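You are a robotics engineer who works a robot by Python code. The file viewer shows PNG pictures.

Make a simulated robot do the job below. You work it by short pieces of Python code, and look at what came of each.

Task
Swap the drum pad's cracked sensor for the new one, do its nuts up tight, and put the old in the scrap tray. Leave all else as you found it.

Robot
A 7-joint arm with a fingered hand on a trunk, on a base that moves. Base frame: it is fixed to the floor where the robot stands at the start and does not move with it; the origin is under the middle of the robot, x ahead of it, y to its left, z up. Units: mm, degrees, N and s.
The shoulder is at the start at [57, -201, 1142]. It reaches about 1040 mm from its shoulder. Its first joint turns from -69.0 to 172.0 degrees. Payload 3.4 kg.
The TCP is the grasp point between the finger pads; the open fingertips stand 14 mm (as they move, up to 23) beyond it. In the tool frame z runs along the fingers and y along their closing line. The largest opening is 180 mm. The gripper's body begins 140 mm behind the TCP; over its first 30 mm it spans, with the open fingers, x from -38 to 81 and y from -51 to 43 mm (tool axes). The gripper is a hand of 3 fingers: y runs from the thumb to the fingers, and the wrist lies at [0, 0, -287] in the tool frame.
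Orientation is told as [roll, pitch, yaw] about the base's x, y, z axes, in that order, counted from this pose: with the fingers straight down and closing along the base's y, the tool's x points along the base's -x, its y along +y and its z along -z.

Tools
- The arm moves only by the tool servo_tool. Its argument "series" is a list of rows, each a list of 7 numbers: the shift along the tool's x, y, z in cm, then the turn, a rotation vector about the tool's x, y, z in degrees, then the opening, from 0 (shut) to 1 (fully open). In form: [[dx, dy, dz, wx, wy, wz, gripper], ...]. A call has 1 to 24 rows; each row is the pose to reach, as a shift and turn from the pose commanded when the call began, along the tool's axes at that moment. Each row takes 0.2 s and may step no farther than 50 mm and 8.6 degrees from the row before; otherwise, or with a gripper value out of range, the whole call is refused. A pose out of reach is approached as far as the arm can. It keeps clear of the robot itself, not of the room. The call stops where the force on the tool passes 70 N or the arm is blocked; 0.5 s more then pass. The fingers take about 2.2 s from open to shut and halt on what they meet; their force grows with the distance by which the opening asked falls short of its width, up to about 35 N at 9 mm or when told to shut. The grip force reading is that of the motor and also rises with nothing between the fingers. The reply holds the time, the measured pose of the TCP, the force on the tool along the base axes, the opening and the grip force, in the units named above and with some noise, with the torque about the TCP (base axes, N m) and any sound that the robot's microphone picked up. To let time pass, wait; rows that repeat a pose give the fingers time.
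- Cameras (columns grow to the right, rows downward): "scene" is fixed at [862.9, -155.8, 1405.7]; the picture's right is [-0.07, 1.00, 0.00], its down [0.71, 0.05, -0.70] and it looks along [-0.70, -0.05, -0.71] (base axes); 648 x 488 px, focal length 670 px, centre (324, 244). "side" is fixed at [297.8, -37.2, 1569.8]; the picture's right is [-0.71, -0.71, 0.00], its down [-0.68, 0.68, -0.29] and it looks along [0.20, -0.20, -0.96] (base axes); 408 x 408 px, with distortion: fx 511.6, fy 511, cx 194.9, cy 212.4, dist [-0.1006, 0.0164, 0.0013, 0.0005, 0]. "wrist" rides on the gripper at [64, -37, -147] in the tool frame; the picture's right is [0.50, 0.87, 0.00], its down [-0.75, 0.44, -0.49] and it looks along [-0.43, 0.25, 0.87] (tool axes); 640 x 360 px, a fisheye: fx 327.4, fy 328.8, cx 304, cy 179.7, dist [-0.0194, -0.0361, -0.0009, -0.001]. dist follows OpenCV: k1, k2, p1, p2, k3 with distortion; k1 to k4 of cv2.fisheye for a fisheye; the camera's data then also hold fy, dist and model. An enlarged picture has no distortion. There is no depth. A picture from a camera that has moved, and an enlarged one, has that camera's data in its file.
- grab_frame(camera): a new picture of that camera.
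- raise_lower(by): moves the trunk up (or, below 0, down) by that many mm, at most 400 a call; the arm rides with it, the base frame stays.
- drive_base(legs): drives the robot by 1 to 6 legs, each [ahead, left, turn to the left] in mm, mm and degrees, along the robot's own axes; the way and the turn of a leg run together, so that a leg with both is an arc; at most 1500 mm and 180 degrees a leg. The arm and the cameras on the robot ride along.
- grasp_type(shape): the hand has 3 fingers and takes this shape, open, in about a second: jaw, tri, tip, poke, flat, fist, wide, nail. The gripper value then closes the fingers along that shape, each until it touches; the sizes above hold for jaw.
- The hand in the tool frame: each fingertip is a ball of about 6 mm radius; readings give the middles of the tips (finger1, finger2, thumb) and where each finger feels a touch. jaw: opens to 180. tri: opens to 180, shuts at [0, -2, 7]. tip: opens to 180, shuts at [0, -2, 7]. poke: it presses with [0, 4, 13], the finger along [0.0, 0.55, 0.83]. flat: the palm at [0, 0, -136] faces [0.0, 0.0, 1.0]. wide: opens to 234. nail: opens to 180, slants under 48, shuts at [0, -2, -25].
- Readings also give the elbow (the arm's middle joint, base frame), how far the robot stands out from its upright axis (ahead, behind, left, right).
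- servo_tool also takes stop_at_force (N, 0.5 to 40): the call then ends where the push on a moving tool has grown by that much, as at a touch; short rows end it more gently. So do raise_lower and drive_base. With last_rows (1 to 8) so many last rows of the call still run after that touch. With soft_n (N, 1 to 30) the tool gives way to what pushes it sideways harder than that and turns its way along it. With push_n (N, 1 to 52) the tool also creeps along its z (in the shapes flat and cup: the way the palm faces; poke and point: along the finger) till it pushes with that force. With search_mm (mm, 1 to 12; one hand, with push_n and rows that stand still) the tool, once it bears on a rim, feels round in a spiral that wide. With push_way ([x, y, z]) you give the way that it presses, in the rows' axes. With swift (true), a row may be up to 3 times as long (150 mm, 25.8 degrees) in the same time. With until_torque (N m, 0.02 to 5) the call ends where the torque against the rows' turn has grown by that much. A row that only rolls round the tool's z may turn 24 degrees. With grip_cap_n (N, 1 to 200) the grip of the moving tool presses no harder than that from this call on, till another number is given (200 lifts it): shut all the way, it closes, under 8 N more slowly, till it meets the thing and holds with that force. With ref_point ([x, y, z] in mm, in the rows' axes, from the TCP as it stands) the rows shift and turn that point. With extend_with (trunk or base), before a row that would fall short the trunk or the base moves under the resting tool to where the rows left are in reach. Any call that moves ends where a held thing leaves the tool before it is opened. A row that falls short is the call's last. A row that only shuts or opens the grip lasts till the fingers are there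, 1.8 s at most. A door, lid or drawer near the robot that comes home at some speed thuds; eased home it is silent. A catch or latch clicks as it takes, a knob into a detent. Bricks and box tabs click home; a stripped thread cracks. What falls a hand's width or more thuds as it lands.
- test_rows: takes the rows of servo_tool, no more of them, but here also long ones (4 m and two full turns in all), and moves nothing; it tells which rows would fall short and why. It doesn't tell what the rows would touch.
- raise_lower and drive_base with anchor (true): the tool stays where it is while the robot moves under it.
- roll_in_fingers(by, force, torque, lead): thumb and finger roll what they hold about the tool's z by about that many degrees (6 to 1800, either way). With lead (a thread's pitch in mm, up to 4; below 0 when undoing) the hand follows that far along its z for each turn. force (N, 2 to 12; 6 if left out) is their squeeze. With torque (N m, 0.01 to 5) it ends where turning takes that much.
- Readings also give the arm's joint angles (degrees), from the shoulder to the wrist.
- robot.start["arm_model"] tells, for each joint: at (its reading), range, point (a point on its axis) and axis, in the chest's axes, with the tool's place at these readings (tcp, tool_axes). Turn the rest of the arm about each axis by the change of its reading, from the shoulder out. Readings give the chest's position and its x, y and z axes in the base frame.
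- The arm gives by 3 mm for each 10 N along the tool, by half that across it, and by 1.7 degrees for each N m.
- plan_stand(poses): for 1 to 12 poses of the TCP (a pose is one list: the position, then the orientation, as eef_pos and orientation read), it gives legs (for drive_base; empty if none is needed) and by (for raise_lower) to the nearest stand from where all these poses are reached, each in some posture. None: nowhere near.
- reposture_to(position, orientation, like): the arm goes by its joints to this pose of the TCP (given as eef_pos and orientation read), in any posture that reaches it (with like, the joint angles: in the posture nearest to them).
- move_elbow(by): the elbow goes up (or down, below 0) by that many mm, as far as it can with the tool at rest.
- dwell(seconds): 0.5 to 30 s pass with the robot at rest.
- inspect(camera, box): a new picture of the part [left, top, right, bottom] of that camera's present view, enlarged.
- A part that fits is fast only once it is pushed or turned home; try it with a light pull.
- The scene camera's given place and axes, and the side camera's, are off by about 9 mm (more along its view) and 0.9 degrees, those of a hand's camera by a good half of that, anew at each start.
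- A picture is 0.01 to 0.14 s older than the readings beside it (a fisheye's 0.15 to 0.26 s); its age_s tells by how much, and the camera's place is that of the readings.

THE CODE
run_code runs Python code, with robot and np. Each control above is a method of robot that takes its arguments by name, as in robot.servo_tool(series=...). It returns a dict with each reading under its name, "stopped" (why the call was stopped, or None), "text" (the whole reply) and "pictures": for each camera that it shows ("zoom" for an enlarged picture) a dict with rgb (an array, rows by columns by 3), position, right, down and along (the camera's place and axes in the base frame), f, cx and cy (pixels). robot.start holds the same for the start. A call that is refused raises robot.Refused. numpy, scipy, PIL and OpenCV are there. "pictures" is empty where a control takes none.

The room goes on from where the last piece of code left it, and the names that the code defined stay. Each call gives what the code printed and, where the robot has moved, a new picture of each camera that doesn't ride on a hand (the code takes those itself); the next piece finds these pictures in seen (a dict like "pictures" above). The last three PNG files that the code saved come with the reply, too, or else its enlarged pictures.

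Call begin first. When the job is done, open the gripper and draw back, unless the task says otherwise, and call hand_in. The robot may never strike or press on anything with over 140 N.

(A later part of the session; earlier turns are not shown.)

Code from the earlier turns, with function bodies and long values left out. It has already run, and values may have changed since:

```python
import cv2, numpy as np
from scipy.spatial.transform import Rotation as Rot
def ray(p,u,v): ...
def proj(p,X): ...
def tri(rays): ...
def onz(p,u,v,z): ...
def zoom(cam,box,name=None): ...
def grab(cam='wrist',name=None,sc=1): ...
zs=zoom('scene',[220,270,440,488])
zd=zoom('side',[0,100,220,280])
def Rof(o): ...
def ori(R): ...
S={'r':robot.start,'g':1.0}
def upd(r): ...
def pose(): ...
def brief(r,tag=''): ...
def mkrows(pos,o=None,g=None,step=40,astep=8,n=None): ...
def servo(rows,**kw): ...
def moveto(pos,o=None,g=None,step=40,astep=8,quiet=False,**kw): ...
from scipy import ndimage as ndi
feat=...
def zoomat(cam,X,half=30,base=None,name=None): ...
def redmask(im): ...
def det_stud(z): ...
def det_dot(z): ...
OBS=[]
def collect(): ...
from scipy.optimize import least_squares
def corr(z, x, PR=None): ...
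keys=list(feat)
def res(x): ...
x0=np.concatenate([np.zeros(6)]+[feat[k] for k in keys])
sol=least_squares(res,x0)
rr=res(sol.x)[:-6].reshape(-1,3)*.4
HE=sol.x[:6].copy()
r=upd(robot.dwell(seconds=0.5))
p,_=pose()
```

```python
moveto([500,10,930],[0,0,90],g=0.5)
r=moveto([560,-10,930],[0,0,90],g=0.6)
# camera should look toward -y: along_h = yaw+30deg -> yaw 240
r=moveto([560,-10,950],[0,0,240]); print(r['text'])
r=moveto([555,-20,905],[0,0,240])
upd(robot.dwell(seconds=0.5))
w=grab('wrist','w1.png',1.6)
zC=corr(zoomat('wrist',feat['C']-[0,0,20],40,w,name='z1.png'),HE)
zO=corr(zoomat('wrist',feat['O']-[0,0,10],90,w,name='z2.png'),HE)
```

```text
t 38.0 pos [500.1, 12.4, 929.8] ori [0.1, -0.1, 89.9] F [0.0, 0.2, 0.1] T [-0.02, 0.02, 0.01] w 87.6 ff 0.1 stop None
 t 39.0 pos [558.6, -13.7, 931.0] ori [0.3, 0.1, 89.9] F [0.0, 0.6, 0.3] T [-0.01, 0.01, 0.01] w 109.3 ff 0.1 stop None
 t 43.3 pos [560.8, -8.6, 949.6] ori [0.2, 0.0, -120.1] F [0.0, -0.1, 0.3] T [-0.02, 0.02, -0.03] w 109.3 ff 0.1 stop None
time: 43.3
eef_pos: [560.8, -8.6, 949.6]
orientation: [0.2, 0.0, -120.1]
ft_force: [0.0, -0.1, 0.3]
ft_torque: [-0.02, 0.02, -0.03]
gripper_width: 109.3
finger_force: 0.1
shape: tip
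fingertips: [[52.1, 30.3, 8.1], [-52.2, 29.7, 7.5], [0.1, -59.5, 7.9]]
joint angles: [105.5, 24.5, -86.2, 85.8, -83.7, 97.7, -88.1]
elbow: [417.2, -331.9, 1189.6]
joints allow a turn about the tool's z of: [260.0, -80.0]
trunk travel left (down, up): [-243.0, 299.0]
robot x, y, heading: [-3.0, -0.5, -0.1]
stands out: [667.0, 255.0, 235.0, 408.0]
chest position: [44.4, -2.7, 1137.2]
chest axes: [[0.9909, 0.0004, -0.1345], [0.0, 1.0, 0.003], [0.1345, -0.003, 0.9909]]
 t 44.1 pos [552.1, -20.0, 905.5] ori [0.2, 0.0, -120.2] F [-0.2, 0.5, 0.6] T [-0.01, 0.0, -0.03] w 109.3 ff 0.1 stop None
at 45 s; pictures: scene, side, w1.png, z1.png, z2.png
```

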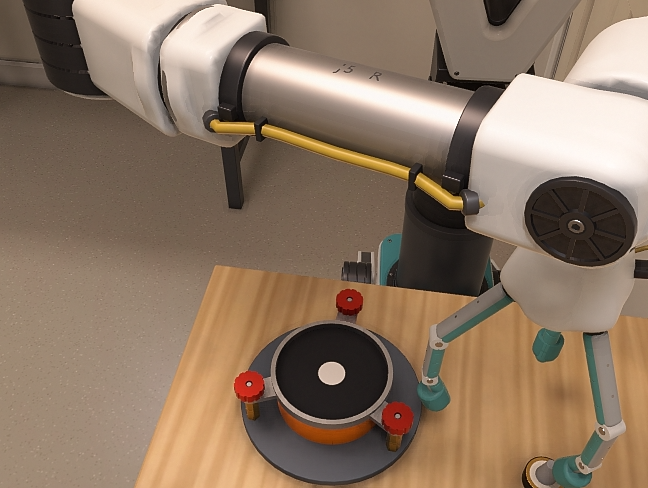

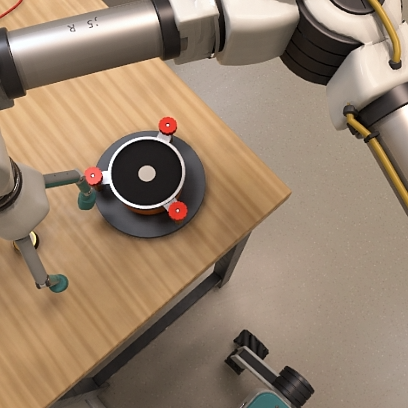

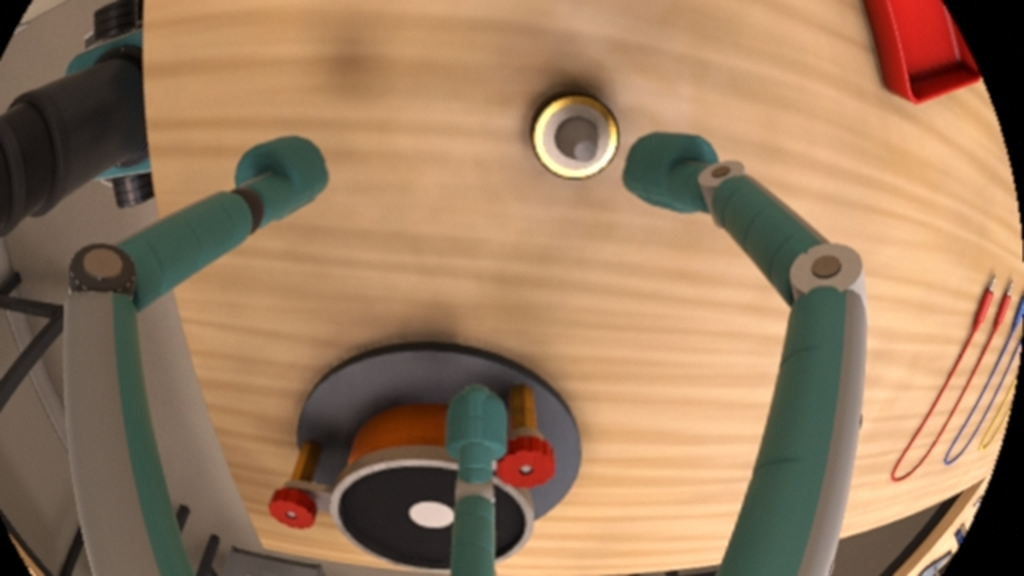

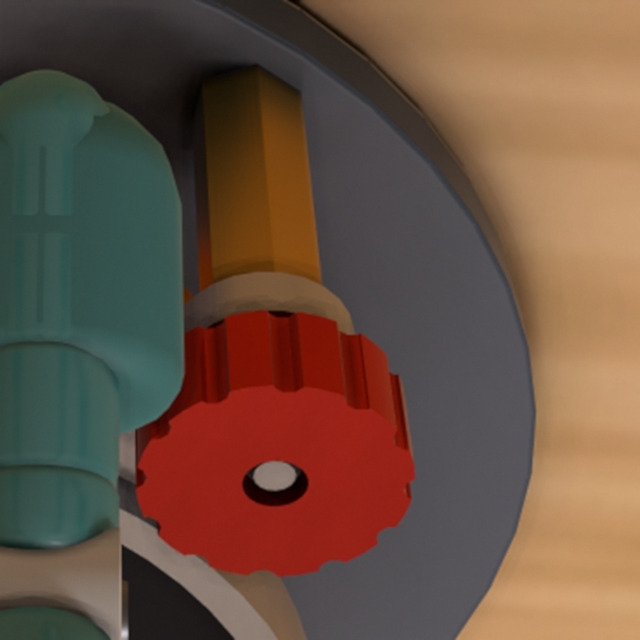

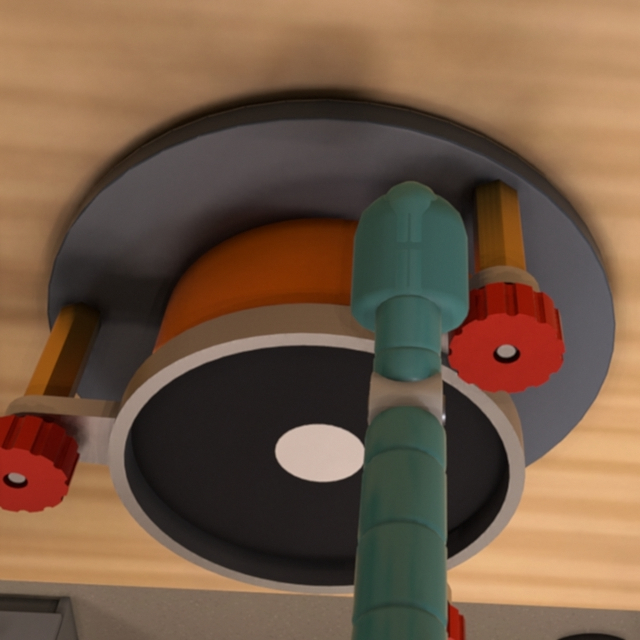

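```python
def oncyl(p,u,v,c,r,far=False):
    o,d=ray(p,u,v); a=d[:2]@d[:2]; b=2*d[:2]@(o[:2]-c[:2]); cc=(o[:2]-c[:2])@(o[:2]-c[:2])-r*r
    D=b*b-4*a*cc
    t=(-b+(1 if far else -1)*np.sqrt(max(D,0)))/(2*a); return o+t*d
print(proj(zC,feat['C']))
zt=904.
print('nut',[onz(zC,*q,zt) for q in [(138,487),(414,478),(286,387),(270,576)]])
c=onz(zC,276,485,zt); print(c)
for n,q,r in [('nut top',(310,388),13),('nut bottom',(305,313),13),('ear top',(268,309),10),('ear bot',(268,272),10),('standoff base',(257,66),6.3)]:
    print(n,oncyl(zC,*q,c,r))
c=feat['O']
print(proj(zO,c), proj(zO,feat['A']))
for z in (893,896,899):
    print(z,[np.hypot(*(onz(zO,*q,z)-c)[:2]).round(1) for q in [(109,440),(525,475),(300,333),(320,591)]], [np.hypot(*(onz(zO,*q,z)-c)[:2]).round(1) for q in [(125,440),(509,475),(300,346),(320,584)]])
for z in (840,845,848):
    print(z,[np.hypot(*(onz(zO,*q,z)-c)[:2]).round(1) for q in [(49,300),(613,320),(320,118),(320,99)]])
print(oncyl(zO,300,333,c,55),oncyl(zO,300,303,c,55),oncyl(zO,300,220,c,50))
zS=corr(zoom('wrist',[320,45,400,125],'z1.png'),HE)
```

```text
[[282.96 479.71]]
nut [array([ 559.77, -118.78,  904.  ]), array([ 585.42, -117.33,  904.  ]), array([ 573.09, -105.39,  904.  ]), array([ 572.51, -131.21,  904.  ])]
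[ 572.64 -118.39  904.  ]
nut top [ 575.28 -105.66  903.85]
nut bottom [ 575.45 -105.7   894.81]
ear top [ 572.23 -108.4   891.75]
ear bot [ 572.49 -108.39  886.96]
standoff base [ 573.29 -112.13  852.28]
[[324.05 450.35]] [[ 21.01 474.51]]
893 [np.float64(55.5), np.float64(53.5), np.float64(51.6), np.float64(57.6)] [np.float64(51.5), np.float64(49.3), np.float64(47.2), np.float64(54.0)]
896 [np.float64(55.0), np.float64(53.1), np.float64(55.1), np.float64(52.1)] [np.float64(51.1), np.float64(49.0), np.float64(50.7), np.float64(48.5)]
899 [np.float64(54.8), np.float64(53.1), np.float64(58.5), np.float64(46.5)] [np.float64(51.1), np.float64(49.1), np.float64(54.2), np.float64(43.0)]
840 [np.float64(90.0), np.float64(84.8), np.float64(74.9), np.float64(81.2)]
845 [np.float64(87.6), np.float64(83.6), np.float64(78.7), np.float64(84.9)]
848 [np.float64(86.4), np.float64(83.0), np.float64(80.9), np.float64(87.0)]
[ 525.2  -121.06  895.94] [ 524.06 -121.11  886.87] [ 519.31 -126.59  852.39]
at 45 s; pictures: z1.png
```

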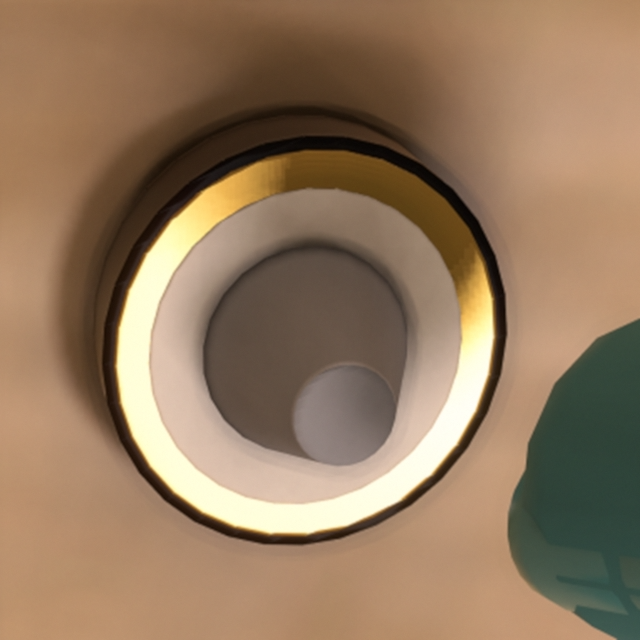

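```python
def settle(pos,o,g=None,tol=0.4,n=3,quiet=False):
    for i in range(n):
        r=upd(robot.dwell(seconds=0.5)) if i==0 else S['r']
        p,R=pose()
        e=np.linalg.norm(np.array(pos)-p); ea=np.linalg.norm(Rot.from_matrix(R.T@Rof(o)).as_rotvec(degrees=True))
        if e<tol and ea<0.3: break
        rows=mkrows(pos,o,g,n=1); r=servo(rows*3)
    if not quiet: brief(S['r'],'settled')
    return S['r']
def goto(pos,o,g=None,**kw):
    r=moveto(pos,o,g,quiet=True,**kw)
    if r['stopped']: brief(r); return r
    return settle(pos,o,g)
def totool(X):
    p,R=pose(); return R.T@(np.array(X)-p)
moveto([552,-20,960],[0,0,240])
moveto([573,-100,960],[0,0,141],g=0.03)
C=feat['C']
goto([C[0],C[1],935],[0,0,141],g=0.03)
print(S['r']['fingertips'])
r=moveto([C[0],C[1],905],[0,0,141],step=1.5,stop_at_force=2); print(r['text'])
p,_=pose()
a=zoomat('scene',C,45,name='z1.png')
moveto(p+[0,0,15],[0,0,141])
```

```text
t 45.5 pos [553.4, -21.2, 959.0] ori [0.0, 0.0, -119.7] F [-0.1, -0.6, -0.6] T [-0.01, -0.02, 0.0] w 109.3 ff 0.0 stop None
 t 48.7 pos [573.2, -100.1, 960.5] ori [0.0, -0.1, 140.9] F [-0.7, 0.2, 0.0] T [0.01, 0.02, 0.0] w 5.2 ff 0.1 stop None
settled t 52.6 pos [574.7, -118.5, 934.4] ori [-0.1, 0.3, 141.0] F [-0.3, 0.6, -0.5] T [-0.01, -0.01, 0.01] w 5.2 ff 0.1 stop None
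[[7.7, 5.0, 7.3], [-8.0, 5.0, 6.1], [-0.1, -9.6, 7.0]]
 t 56.2 pos [573.4, -117.8, 916.5] ori [0.4, -0.2, 141.1] F [0.1, 0.0, 1.0] T [-0.02, 0.0, 0.0] w 5.2 ff 0.2 stop stopped in row 16: the force on the tool changed by as much as was asked; the commanded pose now lies on the row's line, as far along as the tool got
time: 56.2
eef_pos: [573.4, -117.8, 916.5]
orientation: [0.4, -0.2, 141.1]
ft_force: [0.1, 0.0, 1.0]
ft_torque: [-0.02, 0.0, 0.0]
gripper_width: 5.2
finger_force: 0.2
shape: tip
fingertips: [[7.7, 5.0, 7.3], [-8.0, 5.0, 6.1], [-0.1, -9.6, 7.0]]
touch: [[9.1, 2.3, 15.9], [-8.1, 2.2, 15.2], -]
joint angles: [106.4, 38.1, -92.3, 90.1, -83.3, 93.6, 1.0]
elbow: [378.4, -411.9, 1185.8]
joints allow a turn about the tool's z of: [170.0, -170.0]
trunk travel left (down, up): [-244.0, 299.0]
robot x, y, heading: [-3.0, -0.5, -0.1]
stands out: [675.0, 255.0, 235.0, 491.0]
chest position: [43.5, -5.2, 1137.2]
chest axes: [[0.9908, 0.0005, -0.1354], [0.0, 1.0, 0.0038], [0.1354, -0.0038, 0.9908]]
stopped in row 16: the force on the tool changed by as much as was asked; the commanded pose now lies on the row's line, as far along as the tool got
 t 56.9 pos [570.8, -117.8, 930.5] ori [0.0, 0.1, 141.0] F [0.0, 0.1, -0.1] T [0.0, 0.02, 0.05] w 5.3 ff 0.1 stop None
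at 57 s; pictures: scene, side, z1.png
```

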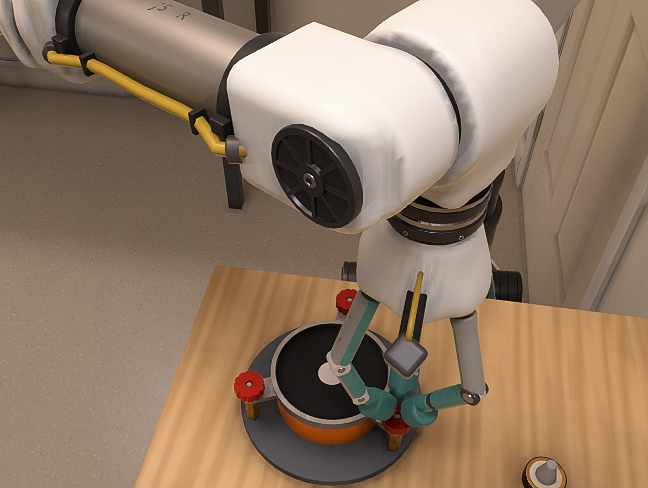

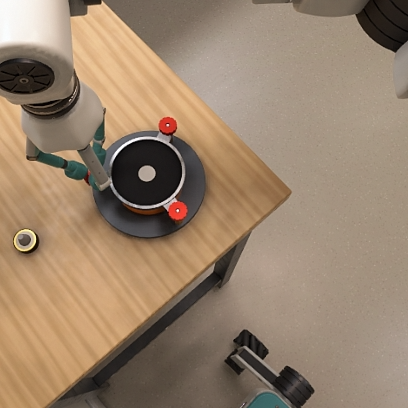

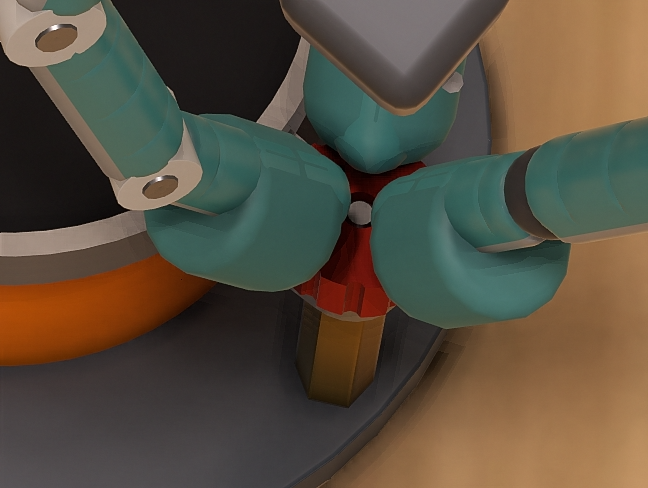

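```python
HE[2]+=3
for k in feat: feat[k][2]-=3
C=feat['C']
r=servo([[0,0,0,0,0,0,0.24]]*2); brief(r)
for i in range(2): brief(upd(robot.dwell(seconds=0.7)))
tgt=np.array([C[0],C[1],925.])
for i in range(5):
    r=servo(mkrows(tgt,[0,0,141],n=1)*3); brief(r); print(r['chest position'])
    brief(upd(robot.dwell(seconds=0.5)))
```

```text
t 58.1 pos [570.9, -117.7, 930.8] ori [0.0, 0.1, 141.0] F [0.2, 0.1, 0.1] T [-0.01, 0.01, 0.01] w 43.1 ff 0.0 stop None
 t 58.8 pos [570.9, -117.7, 930.7] ori [0.0, 0.1, 141.0] F [0.1, 0.4, 0.2] T [-0.02, 0.0, -0.01] w 43.1 ff 0.0 stop None
 t 59.5 pos [570.9, -117.7, 930.7] ori [0.0, 0.1, 141.0] F [0.4, 0.1, -0.6] T [0.03, 0.0, -0.02] w 43.1 ff 0.0 stop None
 t 60.2 pos [575.2, -119.1, 926.0] ori [0.0, 0.1, 141.0] F [-0.4, -0.6, 0.4] T [0.0, 0.02, 0.0] w 43.1 ff 0.0 stop None
[43.6, -5.2, 1137.2]
 t 60.7 pos [575.2, -119.0, 925.9] ori [0.0, 0.1, 141.0] F [-0.3, 0.6, 0.6] T [0.02, -0.04, 0.0] w 43.1 ff 0.2 stop None
 t 61.5 pos [573.4, -119.3, 924.9] ori [0.0, 0.1, 141.0] F [-0.6, 0.0, -0.2] T [-0.01, -0.02, 0.01] w 43.1 ff 0.1 stop None
[43.6, -5.2, 1137.2]
 t 62.0 pos [573.4, -119.3, 924.8] ori [0.0, 0.1, 141.0] F [-0.2, 0.8, 0.2] T [-0.01, 0.01, 0.0] w 43.1 ff 0.1 stop None
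 t 62.7 pos [573.3, -116.1, 924.2] ori [-0.2, -0.1, 141.0] F [0.4, 0.3, 1.1] T [0.01, -0.01, 0.0] w 43.1 ff 0.1 stop None
[43.6, -5.3, 1137.2]
 t 63.2 pos [573.2, -116.0, 924.3] ori [-0.3, -0.2, 141.0] F [0.0, 0.3, -1.0] T [-0.01, -0.02, 0.04] w 43.1 ff 0.0 stop None
 t 63.9 pos [573.5, -119.4, 925.0] ori [0.0, 0.0, 141.0] F [0.2, 0.6, 0.0] T [0.05, 0.03, 0.01] w 43.1 ff 0.0 stop None
[43.6, -5.2, 1137.2]
 t 64.4 pos [573.5, -119.4, 925.1] ori [0.0, 0.1, 141.0] F [-0.1, 0.1, 0.0] T [0.02, 0.01, 0.02] w 43.1 ff 0.1 stop None
 t 65.1 pos [574.6, -117.5, 924.7] ori [0.0, 0.1, 141.0] F [-0.7, 0.4, 0.1] T [0.0, 0.02, -0.03] w 43.1 ff 0.2 stop None
[43.6, -5.2, 1137.2]
 t 65.6 pos [574.6, -117.5, 924.7] ori [0.0, 0.0, 141.0] F [0.5, -0.8, -0.4] T [0.01, -0.02, -0.02] w 43.1 ff 0.2 stop None
at 66 s; pictures: scene, side
```

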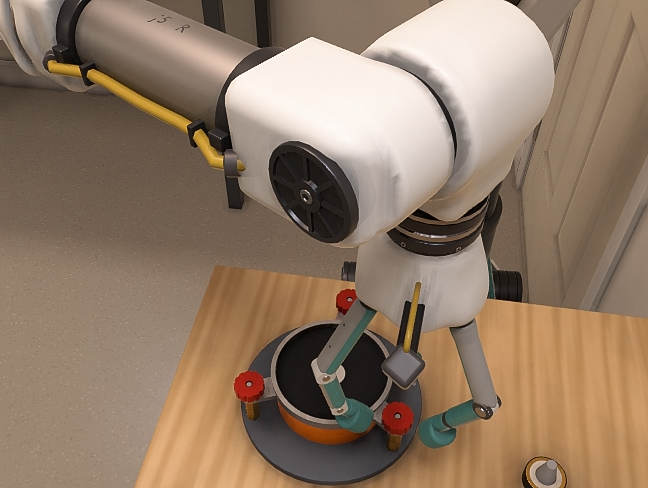

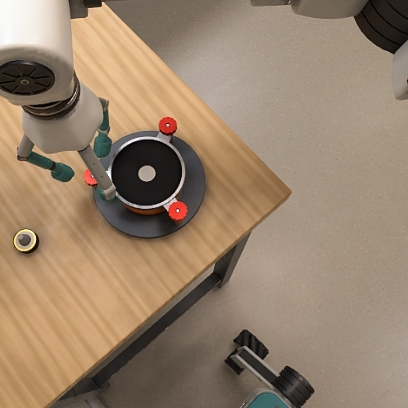

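```python
def rel(d,n=1,hold=1,w=(0,0,0),g=None,**kw):
    p,R=pose(); dt=R.T@np.array(d,float)/10; wt=R.T@np.array(w,float); g=S['g'] if g is None else g
    rows=[[*(dt*k/n),*(wt*k/n),g] for k in range(1,n+1)]
    return servo(rows+[rows[-1]]*(hold-1),**kw)
for d in [(0,0,0),(-.5,0,0),(-.5,0,0),(-.5,0,0),(-.5,0,0),(.5,0,0),(.5,0,0),(0,-.5,0),(0,-.5,0),(0,-.5,0),(0,.5,0),(0,.5,0),(0,0,-1),(0,0,-1),(0,0,1),(0,0,1)]:
    r=rel(d); print(d,r['time'],r['eef_pos'],r['orientation'],r['joint angles'])
```

```text
(0, 0, 0) 65.9 [574.6, -117.4, 924.7] [0.0, 0.0, 141.0] [106.9, 38.2, -91.6, 90.1, -83.1, 94.1, 0.9]
(-0.5, 0, 0) 66.2 [574.6, -117.4, 924.7] [0.0, 0.0, 141.0] [106.9, 38.2, -91.6, 90.1, -83.1, 94.1, 0.9]
(-0.5, 0, 0) 66.9 [571.8, -118.8, 924.6] [0.0, 0.1, 141.0] [106.9, 38.3, -91.6, 90.3, -83.0, 94.2, 1.1]
(-0.5, 0, 0) 67.2 [572.2, -118.6, 925.5] [0.0, 0.1, 141.0] [106.9, 38.2, -91.6, 90.2, -83.0, 94.2, 1.1]
(-0.5, 0, 0) 67.7 [571.1, -117.6, 926.1] [0.0, 0.1, 141.0] [106.9, 38.3, -91.6, 90.4, -83.0, 94.2, 1.2]
(0.5, 0, 0) 67.9 [571.0, -117.6, 926.0] [0.0, 0.1, 141.0] [106.9, 38.3, -91.6, 90.5, -83.0, 94.2, 1.2]
(0.5, 0, 0) 68.5 [571.9, -119.0, 926.4] [0.0, 0.0, 141.0] [106.9, 38.2, -91.6, 90.2, -83.0, 94.2, 1.1]
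(0, -0.5, 0) 69.2 [572.5, -119.0, 925.3] [0.0, 0.0, 141.0] [106.9, 38.4, -91.6, 90.3, -83.0, 94.3, 1.0]
(0, -0.5, 0) 69.4 [572.5, -119.1, 925.5] [0.0, 0.0, 141.0] [106.9, 38.4, -91.5, 90.3, -83.0, 94.3, 1.0]
(0, -0.5, 0) 70.1 [572.4, -119.5, 925.4] [0.0, 0.1, 141.0] [106.9, 38.5, -91.5, 90.3, -83.0, 94.3, 0.9]
(0, 0.5, 0) 70.5 [570.8, -121.4, 925.1] [0.0, 0.1, 141.0] [106.9, 38.6, -91.5, 90.5, -83.0, 94.3, 1.0]
(0, 0.5, 0) 70.8 [571.0, -121.4, 924.8] [0.0, 0.0, 141.0] [106.9, 38.6, -91.5, 90.5, -83.0, 94.2, 1.0]
(0, 0, -1) 71.5 [573.6, -119.6, 924.7] [0.0, 0.0, 141.0] [106.8, 38.4, -91.6, 90.3, -83.1, 94.1, 1.0]
(0, 0, -1) 72.1 [572.5, -119.1, 924.3] [0.0, 0.0, 141.0] [106.7, 38.5, -91.6, 90.4, -83.2, 94.1, 1.0]
(0, 0, 1) 72.5 [572.4, -119.2, 924.8] [0.0, 0.0, 141.0] [106.7, 38.5, -91.6, 90.4, -83.2, 94.1, 1.0]
(0, 0, 1) 73.0 [571.7, -118.5, 925.2] [0.0, 0.1, 141.0] [106.8, 38.4, -91.5, 90.3, -83.1, 94.3, 1.1]
at 73 s; pictures: scene, side
```

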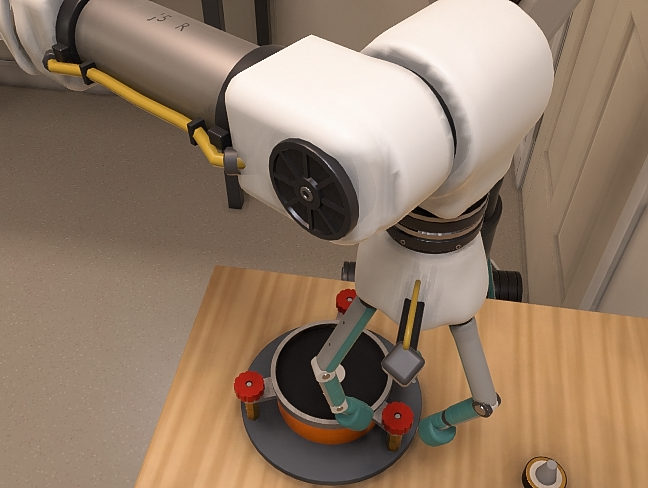

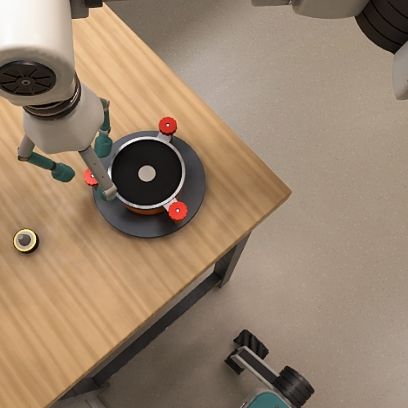

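```python
CMD={'p':np.array([572.3,-119.0,925.2]),'R':Rof([0,0.05,141])}
def resync():
    CMD['p'],CMD['R']=pose()
def blend(a=0.3):
    p,R=pose(); CMD['p']=CMD['p']+a*(p-CMD['p'])
    CMD['R']=CMD['R']@Rot.from_rotvec(a*Rot.from_matrix(CMD['R'].T@R).as_rotvec()).as_matrix()
def mkrows(pos,o=None,g=None,step=40,astep=8,n=None):
    p,R=CMD['p'],CMD['R']
    Rt=R if o is None else Rof(o)
    g=S['g'] if g is None else g
    d=R.T@(np.array(pos,float)-p); w=Rot.from_matrix(R.T@Rt).as_rotvec(degrees=True)
    if n is None: n=int(max(1,np.ceil(np.linalg.norm(d)/step),np.ceil(np.linalg.norm(w)/astep)))
    return [[*(d*k/n/10),*(w*k/n),g] for k in range(1,n+1)]
def servo(rows,free=True,**kw):
    r=upd(robot.servo_tool(series=[[float(x) for x in q] for q in rows],**kw)); S['g']=rows[-1][6]
    q=np.array(rows[-1],float)
    if r['stopped'] or 'push_n' in kw or 'soft_n' in kw: resync()
    else:
        CMD['p']=CMD['p']+CMD['R']@q[:3]*10; CMD['R']=CMD['R']@Rot.from_rotvec(q[3:6],degrees=True).as_matrix()
        if np.linalg.norm(pose()[0]-CMD['p'])>8: print('!! far from commanded',CMD['p'],pose()[0]); resync()
        elif free and np.linalg.norm(r['ft_force'])<2.5 and np.abs(q[:6]).max()>0: blend(0.2)
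    return r
def rel(d,n=1,hold=1,w=(0,0,0),g=None,**kw):
    R=CMD['R']; dt=R.T@np.array(d,float)/10; wt=R.T@np.array(w,float); g=S['g'] if g is None else g
    rows=[[*(dt*k/n),*(wt*k/n),g] for k in range(1,n+1)]
    return servo(rows+[rows[-1]]*(hold-1),**kw)
def grip(g,n=2,**kw): return servo([[0,0,0,0,0,0,g]]*n,**kw)
def settle(pos,o,g=None,tol=0.8,n=6,quiet=False):
    pos=np.array(pos,float)
    for i in range(n):
        p,R=pose()
        e=np.linalg.norm((pos-p)[:2])
        if e<tol and abs(pos[2]-p[2])<1.2: break
        servo(mkrows(pos+[0,0,1.0],o,g,n=1)+mkrows(pos,o,g,n=1)*2)
    if not quiet: brief(S['r'],'settled %d'%i)
    return S['r']
def goto(pos,o,g=None,tol=0.8,**kw):
    r=moveto(pos,o,g,quiet=True,**kw)
    if r['stopped']: brief(r); return r
    return settle(pos,o,g,tol)
def touch(r):
    return [l for l in r['text'].split('\n') if l.startswith(('touch','finger','sound','heard'))]
O141=[0,0,141]
goto([C[0],C[1],920],O141,g=0.23)
r=moveto([C[0],C[1],904],O141,step=3,stop_at_force=3); print(touch(r))
settle([C[0],C[1],904],O141); print(touch(S['r']))
a=zoomat('scene',C,45,name='z1.png')
w=grab('wrist'); z=corr(zoomat('wrist',C,70,w,name='z2.png'),HE); d=det_stud(z); print(d, onz(z,*d,C[2]), totool(onz(z,*d,C[2])))
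```

```text
settled 2 t 75.1 pos [573.1, -118.0, 921.0] ori [0.0, 0.0, 141.0] F [0.3, 0.1, -0.5] T [0.0, -0.02, -0.04] w 41.3 ff 0.1 stop None
 t 76.7 pos [573.9, -119.0, 904.4] ori [0.0, 0.1, 141.0] F [-0.6, 0.0, 0.3] T [-0.06, 0.0, -0.01] w 41.3 ff 0.1 stop None
['finger_force: 0.1', 'fingertips: [[23.8, 13.7, 7.2], [-23.1, 13.4, 6.4], [-0.5, -27.2, 6.5]]']
settled 1 t 77.4 pos [573.8, -119.0, 904.1] ori [0.0, 0.1, 141.0] F [0.1, -0.1, 0.1] T [0.0, 0.0, 0.02] w 41.3 ff 0.0 stop None
['finger_force: 0.0', 'fingertips: [[23.1, 14.5, 7.1], [-23.1, 13.4, 6.4], [-0.5, -27.2, 6.5]]']
(np.float64(294.7517985611511), np.float64(366.326139088729)) [ 573.03 -119.39  900.38] [-0.36  0.79  3.72]
at 77 s; pictures: scene, side, z1.png, z2.png
```

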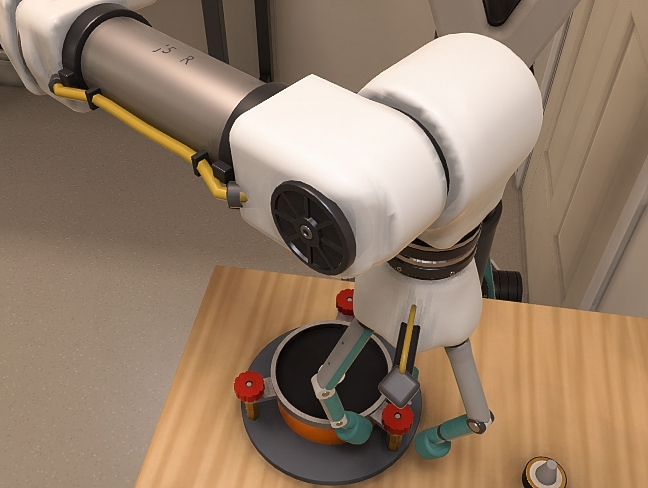

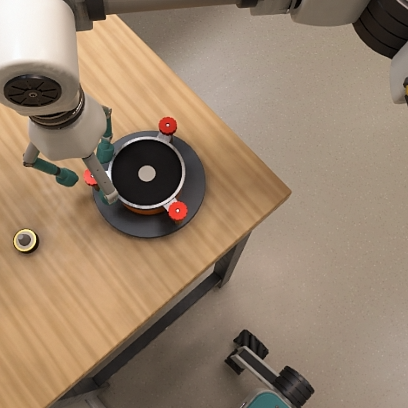

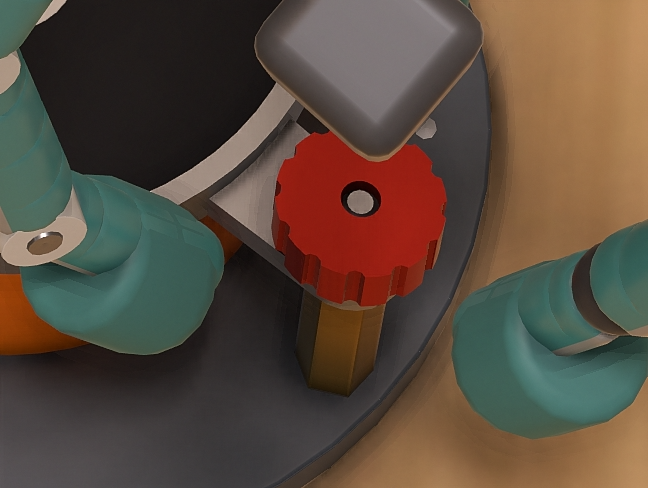

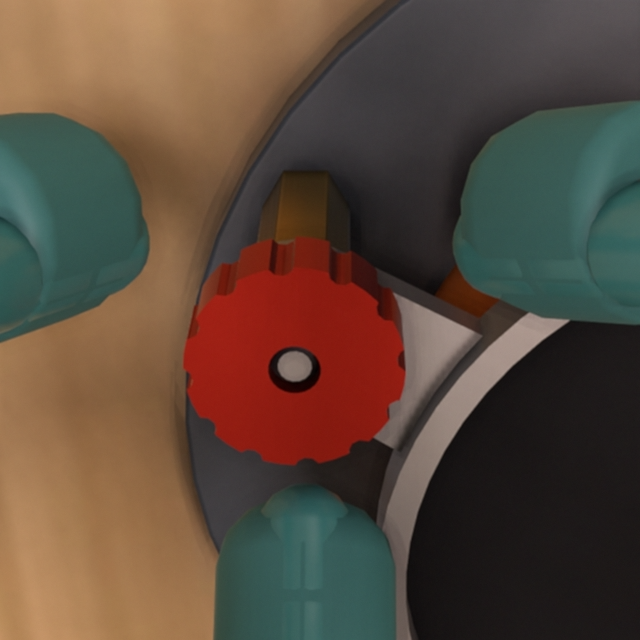

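```python
r=grip(0.0,grip_cap_n=8); print(r['text'])
z=corr(zoomat('wrist',C,70,name='z1.png'),HE)
r=upd(robot.roll_in_fingers(by=-45,force=10,lead=-1)); print(r['text'])
a=zoomat('scene',C,45,name='z2.png')
z=corr(zoomat('wrist',C,70,name='z3.png'),HE)
```

```text
time: 79.0
eef_pos: [573.3, -118.6, 904.2]
orientation: [0.0, 0.0, 141.0]
ft_force: [0.2, -0.2, -0.4]
mean force: [-0.07, 0.46, 0.09]
ft_torque: [0.04, -0.02, -0.04]
gripper_width: 21.6
finger_force: 5.5
shape: tip
fingertips: [[13.6, 9.7, 6.0], [-15.2, 8.9, 7.4], [0.2, -16.7, 7.2]]
touch: [[11.0, 5.7, 7.4], [-11.9, 7.6, 6.3], [-0.8, -13.0, 7.0]]
joint angles: [105.0, 38.5, -92.0, 90.5, -84.5, 92.6, 1.1]
elbow: [377.2, -413.8, 1175.9]
joints allow a turn about the tool's z of: [170.0, -170.0]
trunk travel left (down, up): [-244.0, 299.0]
robot x, y, heading: [-3.0, -0.5, -0.1]
stands out: [675.0, 255.0, 235.0, 493.0]
chest position: [43.6, -5.1, 1137.2]
chest axes: [[0.9908, 0.0005, -0.1355], [0.0, 1.0, 0.0038], [0.1355, -0.0037, 0.9908]]
time: 85.8
eef_pos: [573.3, -119.2, 905.7]
orientation: [0.0, -0.3, -173.9]
ft_force: [3.2, 2.3, 3.7]
mean force: [0.94, 1.12, 1.04]
ft_torque: [-0.04, 0.0, 0.01]
gripper_width: 29.8
finger_force: 0.1
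shape: tip
fingertips: [[17.3, 10.0, 7.2], [-16.8, 8.7, 6.7], [-0.1, -20.1, 6.8]]
touch: [-, [-15.6, 13.2, 11.5], -]
joint angles: [99.3, 38.1, -84.0, 90.0, -88.6, 97.4, -44.0]
elbow: [380.5, -415.5, 1154.9]
trunk travel left (down, up): [-244.0, 299.0]
robot x, y, heading: [-3.0, -0.5, -0.1]
stands out: [678.0, 255.0, 235.0, 493.0]
chest position: [42.6, -4.1, 1138.3]
chest axes: [[0.9911, 0.0005, -0.1334], [0.0, 1.0, 0.0033], [0.1334, -0.0032, 0.9911]]
fingers rolled: -45.0
strokes: 1
at 86 s; pictures: scene, side, z1.png, z2.png, z3.png
```

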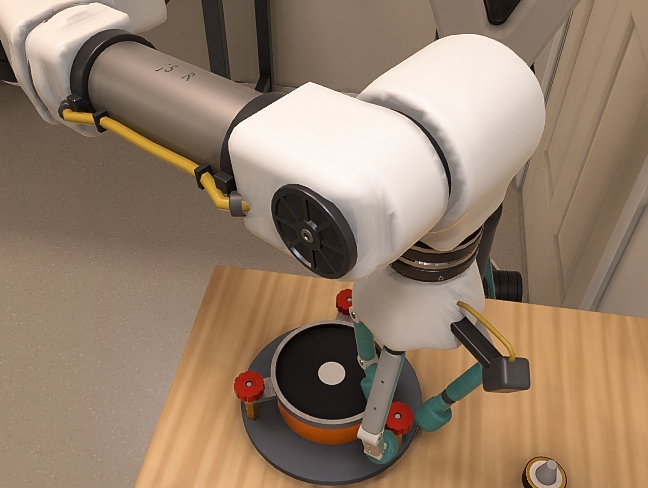

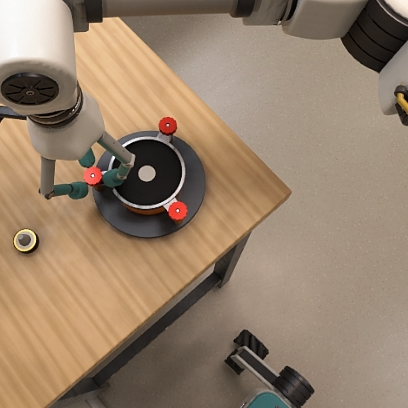

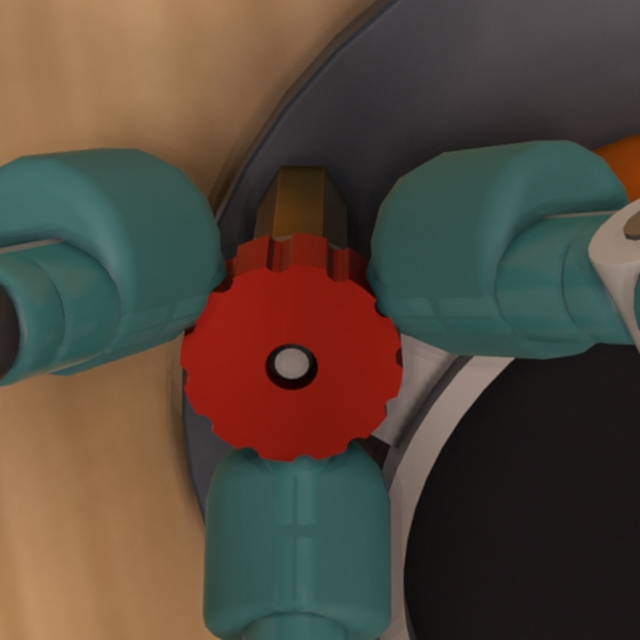

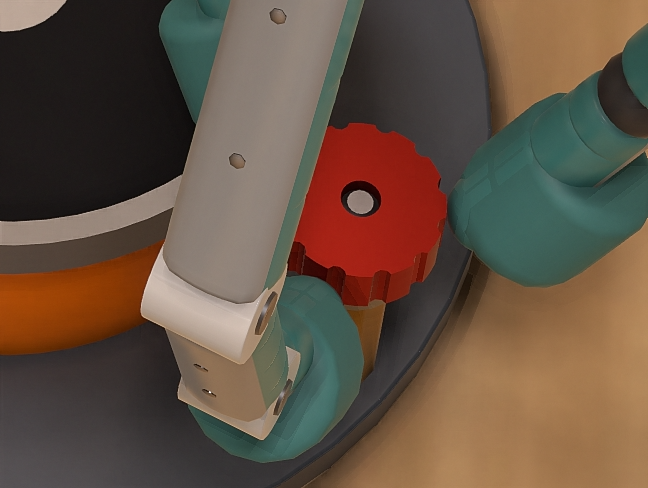

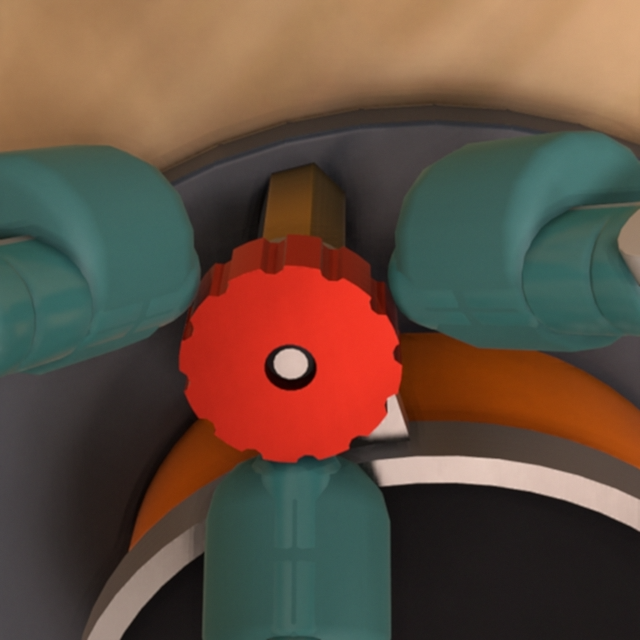

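```python
resync(); S['g']=0.18
rel([0,0,2],hold=2); brief(S['r']); print(touch(S['r']))
def yawnow():
    y=ori(CMD['R'])[2]; return y+360 if y<-35 else y
def turn(deg,dz=0,g=None,per=20,free=False,**kw):
    # deg: anticlockwise from above (base +z); dz: rise
    n=int(max(1,np.ceil(abs(deg)/per))); g=S['g'] if g is None else g
    rows=[[0,0,-dz*k/n/10,0,0,-deg*k/n,g] for k in range(1,n+1)]
    return servo(rows,free=free,**kw)
def tq(n=4):
    T=[];F=[]
    for i in range(n):
        r=upd(robot.dwell(seconds=0.5)); T.append(r['ft_torque']); F.append(r.get('mean force',r['ft_force']))
    return np.mean(T,0),np.mean(F,0)
def st(r,tag=''):
    t=[l for l in r['text'].split('\n') if l.startswith(('touch','sound','heard'))]
    print(tag,r['eef_pos'],r['orientation'][2],'F',r['ft_force'],'Tz',r['ft_torque'][2],'w',r['gripper_width'],'ff',r['finger_force'],t,r['stopped'] or '')
turn(116-yawnow(),free=True); st(S['r'])
goto([C[0],C[1],906],[0,0,116],g=0.18)
for i in range(4):
    st(grip(0,grip_cap_n=8),'shut')
    st(turn(50),'turn')
    st(grip(0.18),'open')
    st(turn(-50,free=True),'back')
a=zoomat('scene',C,45,name='z2.png')
z=corr(zoomat('wrist',C,70,name='z3.png'),HE)
```

```text
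 t 86.9 pos [574.6, -118.9, 906.2] ori [0.0, -0.3, -173.9] F [2.2, 3.2, 3.5] T [0.0, 0.01, 0.0] w 32.0 ff 0.1 stop None
['finger_force: 0.1', 'fingertips: [[18.1, 11.1, 7.0], [-18.4, 10.9, 6.8], [0.2, -21.7, 7.1]]', 'touch: [-, [-16.9, 13.9, 13.3], -]']
 [574.4, -120.8, 906.2] 116.2 F [1.4, 1.1, 1.9] Tz 0.0 w 32.0 ff 0.0 ['touch: [[14.9, 13.5, 12.9], -, -]'] 
settled 5 t 94.7 pos [575.8, -118.5, 906.3] ori [0.0, 0.1, 116.2] F [4.2, 4.5, 3.7] T [-0.05, -0.06, 0.06] w 32.1 ff 0.1 stop None
shut [574.1, -120.2, 904.2] 116.0 F [-0.3, -3.0, 0.1] Tz -0.02 w 24.4 ff 7.7 ['touch: [[7.6, 5.2, 6.9], [-12.4, 7.6, 7.7], [-0.1, -14.2, 7.1]]'] 
turn [575.5, -118.2, 902.9] 165.8 F [2.5, -1.2, -0.1] Tz -0.01 w 23.7 ff 7.7 ['touch: [[8.5, 4.9, 7.3], [-12.4, 6.9, 5.7], [0.6, -14.2, 5.9]]'] 
open [574.6, -117.9, 903.5] 165.9 F [0.5, 0.8, 1.3] Tz -0.01 w 32.4 ff 0.0 [] 
back [574.6, -118.3, 903.8] 116.1 F [-0.7, 1.0, 1.6] Tz 0.01 w 33.0 ff 0.1 [] 
shut [574.2, -118.4, 903.3] 116.2 F [-1.0, 0.5, -0.5] Tz -0.02 w 22.1 ff 5.7 ['touch: [[10.3, 5.2, 7.5], [-12.3, 5.6, 6.9], [-1.0, -14.9, 6.2]]'] 
turn [574.8, -117.2, 903.9] 166.1 F [1.1, -3.1, -0.4] Tz 0.0 w 23.4 ff 7.7 ['touch: [[9.6, 5.1, 6.8], [-12.2, 5.9, 6.7], [-1.4, -13.6, 6.1]]'] 
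open [574.0, -117.3, 905.5] 165.8 F [0.0, -0.2, 0.2] Tz 0.01 w 31.8 ff 0.0 [] 
back [575.7, -118.4, 904.4] 116.0 F [1.3, 0.4, 1.9] Tz -0.02 w 32.1 ff 0.0 ['touch: [[20.2, 15.6, 12.0], -, -]'] 
shut [575.5, -118.5, 904.0] 116.0 F [-0.9, -0.1, -0.3] Tz 0.02 w 23.5 ff 5.8 ['touch: [[9.1, 6.1, 6.3], [-12.0, 6.9, 6.4], [-0.2, -12.6, 6.7]]'] 
turn [574.8, -117.6, 905.3] 166.3 F [2.0, 0.9, 0.0] Tz -0.04 w 23.7 ff 8.1 ['touch: [[9.5, 5.2, 7.1], [-11.2, 6.2, 7.0], [0.8, -14.3, 4.9]]'] 
open [573.8, -117.3, 905.9] 166.1 F [2.2, 0.8, 2.5] Tz 0.02 w 31.4 ff 0.0 ['touch: [-, [-18.0, 14.3, 11.8], -]'] 
back [574.2, -117.7, 905.9] 116.0 F [0.6, -0.4, 0.6] Tz -0.01 w 32.1 ff 0.1 [] 
shut [574.1, -117.6, 905.4] 116.0 F [0.6, 1.0, 0.4] Tz 0.02 w 14.7 ff 6.1 ['touch: [[9.1, 5.3, 7.4], [-12.2, 7.1, 7.2], [-0.4, -13.2, 6.5]]'] 
turn [575.0, -117.6, 903.7] 166.2 F [3.4, 1.2, -0.4] Tz -0.04 w 17.2 ff 8.0 ['touch: [[10.1, 5.1, 7.4], [-12.0, 6.8, 7.0], [0.1, -13.9, 7.7]]'] 
open [574.9, -117.1, 904.7] 166.0 F [2.5, 0.9, 3.2] Tz 0.04 w 32.6 ff 0.0 ['touch: [-, [-18.0, 14.2, 12.0], -]'] 
back [573.8, -116.4, 905.3] 116.2 F [0.4, 0.2, 0.6] Tz 0.02 w 33.0 ff 0.0 []
at 117 s; pictures: scene, side, z2.png, z3.png
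```

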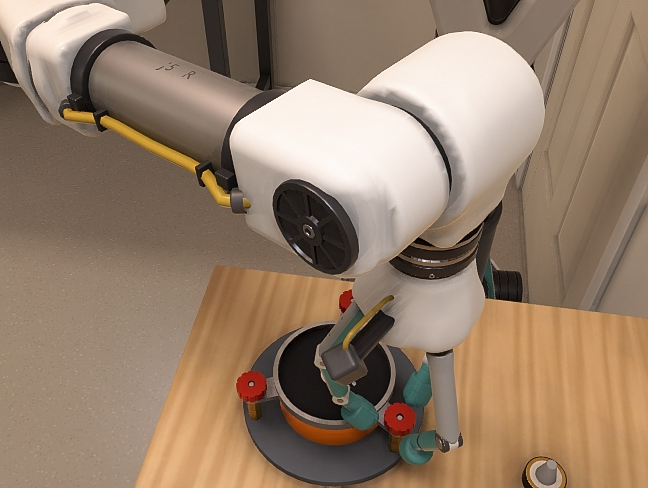

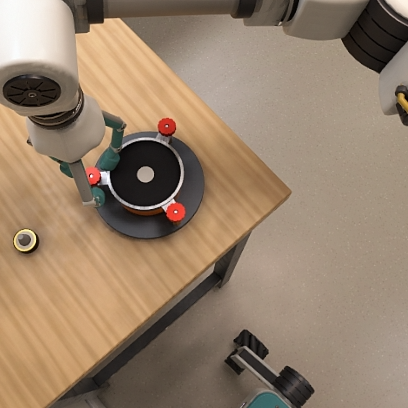

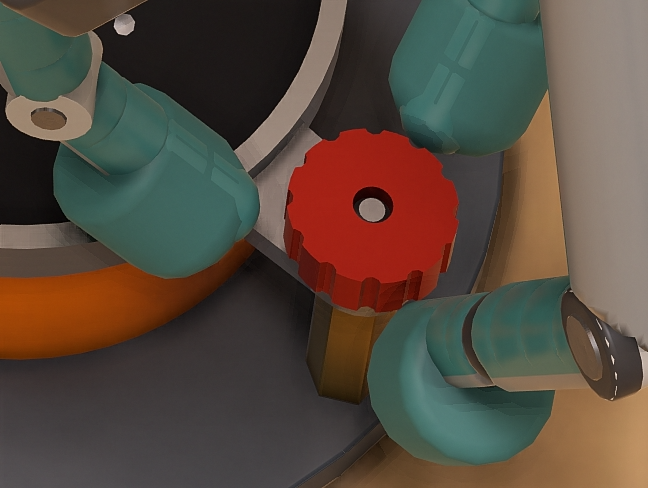

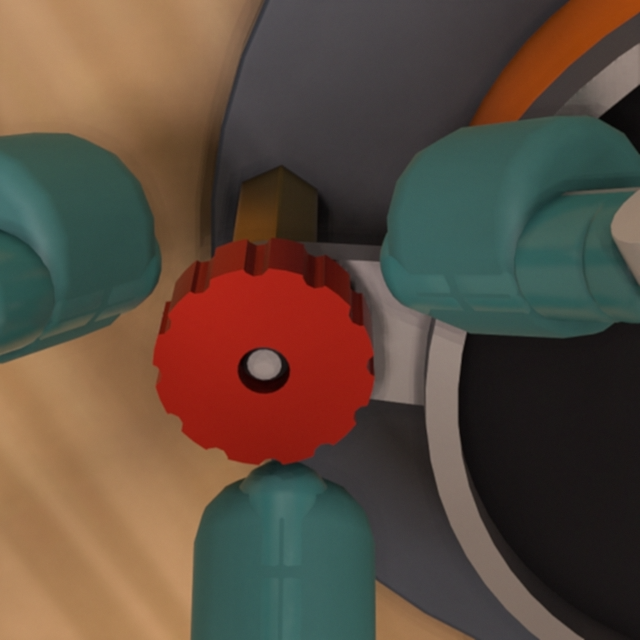

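```python
rel([0,0,6],n=2,hold=2); st(S['r'])
# calibrate fixed cameras on the start picture
def fixcorr(p,x):
    D=Rot.from_rotvec(x[3:6],degrees=True).as_matrix(); q=dict(p); q['position']=np.array(p['position'])+x[:3]
    for a in('right','down','along'): q[a]=D@np.array(p[a])
    return q
def refine(z,uv,half,fn):
    u,v=int(uv[0]),int(uv[1]); sub={'rgb':cv2.resize(z['rgb'][v-half:v+half,u-half:u+half],None,fx=4,fy=4,interpolation=cv2.INTER_CUBIC)}
    d=fn(sub); return (u-half+d[0]/4,v-half+d[1]/4)
feat0={k:v.copy() for k,v in feat.items()}
FX={}
for cam,z,pts,h in [('scene',zs,{'A':(367.5,66),'B':(142.5,255.5),'C':(475,327),'O':(328,231)},45),('side',zd,{'A':(330.5,243),'B':(312,86),'C':(175,179),'O':(274,175.5)},25)]:
    pp={}
    for k,uv in pts.items():
        try: pp[k]=refine(z,uv,h,det_dot if k=='O' else det_stud)
        except Exception as e: pp[k]=(uv[0]+.5,uv[1]+.5)
    f=lambda x: np.concatenate([(proj(fixcorr(z,x),feat0[k])[0]-pp[k])/0.5 for k in pp]+[x[:3]/8,x[3:]/0.7])
    so=least_squares(f,np.zeros(6)); FX[cam]=so.x; print(cam,so.x,so.fun[:8]*.5,pp)
def Z(cam,X,half,name=None):
    base=grab(cam); cf=(lambda p:corr(p,HE)) if cam=='wrist' else (lambda p:fixcorr(p,FX[cam]))
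    z=zoomat(cam,X,half,cf(base),name)
    return None if z is None else cf(z)
def det_hole(z,X,dbg=None):
    im=cv2.GaussianBlur(z['rgb'].astype(np.float32),(0,0),1.2)
    c=proj(z,X)[0]; s=np.linalg.norm(proj(z,np.array(X)+np.array(z['right']))[0]-c)  # px/mm
    m=ndi.binary_opening(redmask(im),iterations=2)
    yy,xx=np.mgrid[:im.shape[0],:im.shape[1]]
    for it in range(2):
        rr=np.hypot(xx-c[0],yy-c[1])/s
        ann=m&(rr>4)&(rr<8)
        if ann.sum()<50: return None
        col=np.median(im[ann],0)
        dist=np.linalg.norm(im-col,axis=2)
        hm=(dist>0.3*col[0])
        lab,n=ndi.label(ndi.binary_closing(hm,iterations=2)); best=None
        for k in range(1,n+1):
            b=lab==k; ar=b.sum()/s/s
            if not 8<ar<40: continue
            b=ndi.binary_fill_holes(b)
            hull=cv2.convexHull(np.argwhere(b)[:,::-1].astype(np.int32)); M=cv2.moments(hull)
            q=np.array([M['m10']/M['m00']+.5,M['m01']/M['m00']+.5]); d=np.linalg.norm(q-c)/s
            if d<9 and(best is None or d<best[0]): best=(d,q,M['m00']/s/s)
        if best is None: return None
        c=best[1]
    return c
def padstate(cam):
    out={}
    for k in feat:
        z=Z(cam,feat[k],32 if cam=='wrist' else 25)
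        if z is None: continue
        d=det_dot(z) if k=='O' else det_stud(z)
        if d is not None: out[k]=onz(z,*d,feat[k][2])
    return out
for cam in('scene','side','wrist'): print(cam,padstate(cam))
z=Z('scene',feat['C'],30,'z1.png'); dh=det_hole(z,feat['C']+[0,0,1]); ds=det_stud(z); print(dh,ds)
z2=Z('wrist',feat['C'],45,'z2.png'); dh2=det_hole(z2,feat['C']+[0,0,1]); ds2=det_stud(z2); print(dh2,ds2)
for zz,a,b in((z,dh,ds),(z2,dh2,ds2)):
    X=onz(zz,*b,900.1); print(X,tri([ray(zz,*a),(X,np.array([0,0,1.]))]))
```

```text
[572.6, -119.5, 910.2] 116.2 F [-0.5, 0.3, -0.7] Tz 0.01 w 33.0 ff 0.1 [] 
scene [-5.56 -3.3  -7.94  0.33 -0.87  0.76] [ 0.01 -0.06 -0.   -0.07 -0.03 -0.26  0.02  0.41] {'A': (np.float64(367.9169372294372), np.float64(66.5944264069264)), 'B': (np.float64(142.80544670846393), np.float64(255.80662225705328)), 'C': (np.float64(475.5534702549575), np.float64(327.3989022662889)), 'O': (np.float64(327.93235009178056), np.float64(231.34926957984908))}
side [ 1.12 -1.15 -6.42  0.16  0.21 -0.73] [-0.14 -0.05  0.03  0.03  0.05 -0.1   0.07  0.12] {'A': (np.float64(330.75113981762917), np.float64(242.93579027355622)), 'B': (312.5, 86.5), 'C': (np.float64(175.28598484848484), np.float64(178.9090909090909)), 'O': (np.float64(274.5397439258871), np.float64(175.14580055934277))}
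scene {'B': array([ 553.04, -243.21,  900.09]), 'C': array([ 574.6 , -116.53,  900.38]), 'O': array([ 531.11, -182.98,  884.6 ])}
side {'A': array([ 453.84, -161.37,  900.  ]), 'B': array([ 553.22, -243.28,  900.09]), 'C': array([ 574.56, -116.45,  900.38]), 'O': array([ 527.2 , -173.77,  884.6 ])}
wrist {'B': array([ 552.48, -244.71,  900.09]), 'C': array([ 573.83, -116.87,  900.38]), 'O': array([ 521.63, -164.44,  884.6 ])}
[348.78 250.33] (np.float64(347.4043321299639), np.float64(257.9196750902527))
[308.01 337.76] (np.float64(308.75618999494696), np.float64(328.69909044972206))
[ 574.44 -116.53  900.1 ] (array([ 574.44, -116.53,  901.62]), [0.0, 0.0])
[ 573.74 -116.78  900.1 ] (array([ 573.74, -116.78,  901.6 ]), [0.0, 0.0])
at 118 s; pictures: scene, side, z1.png, z2.png
```

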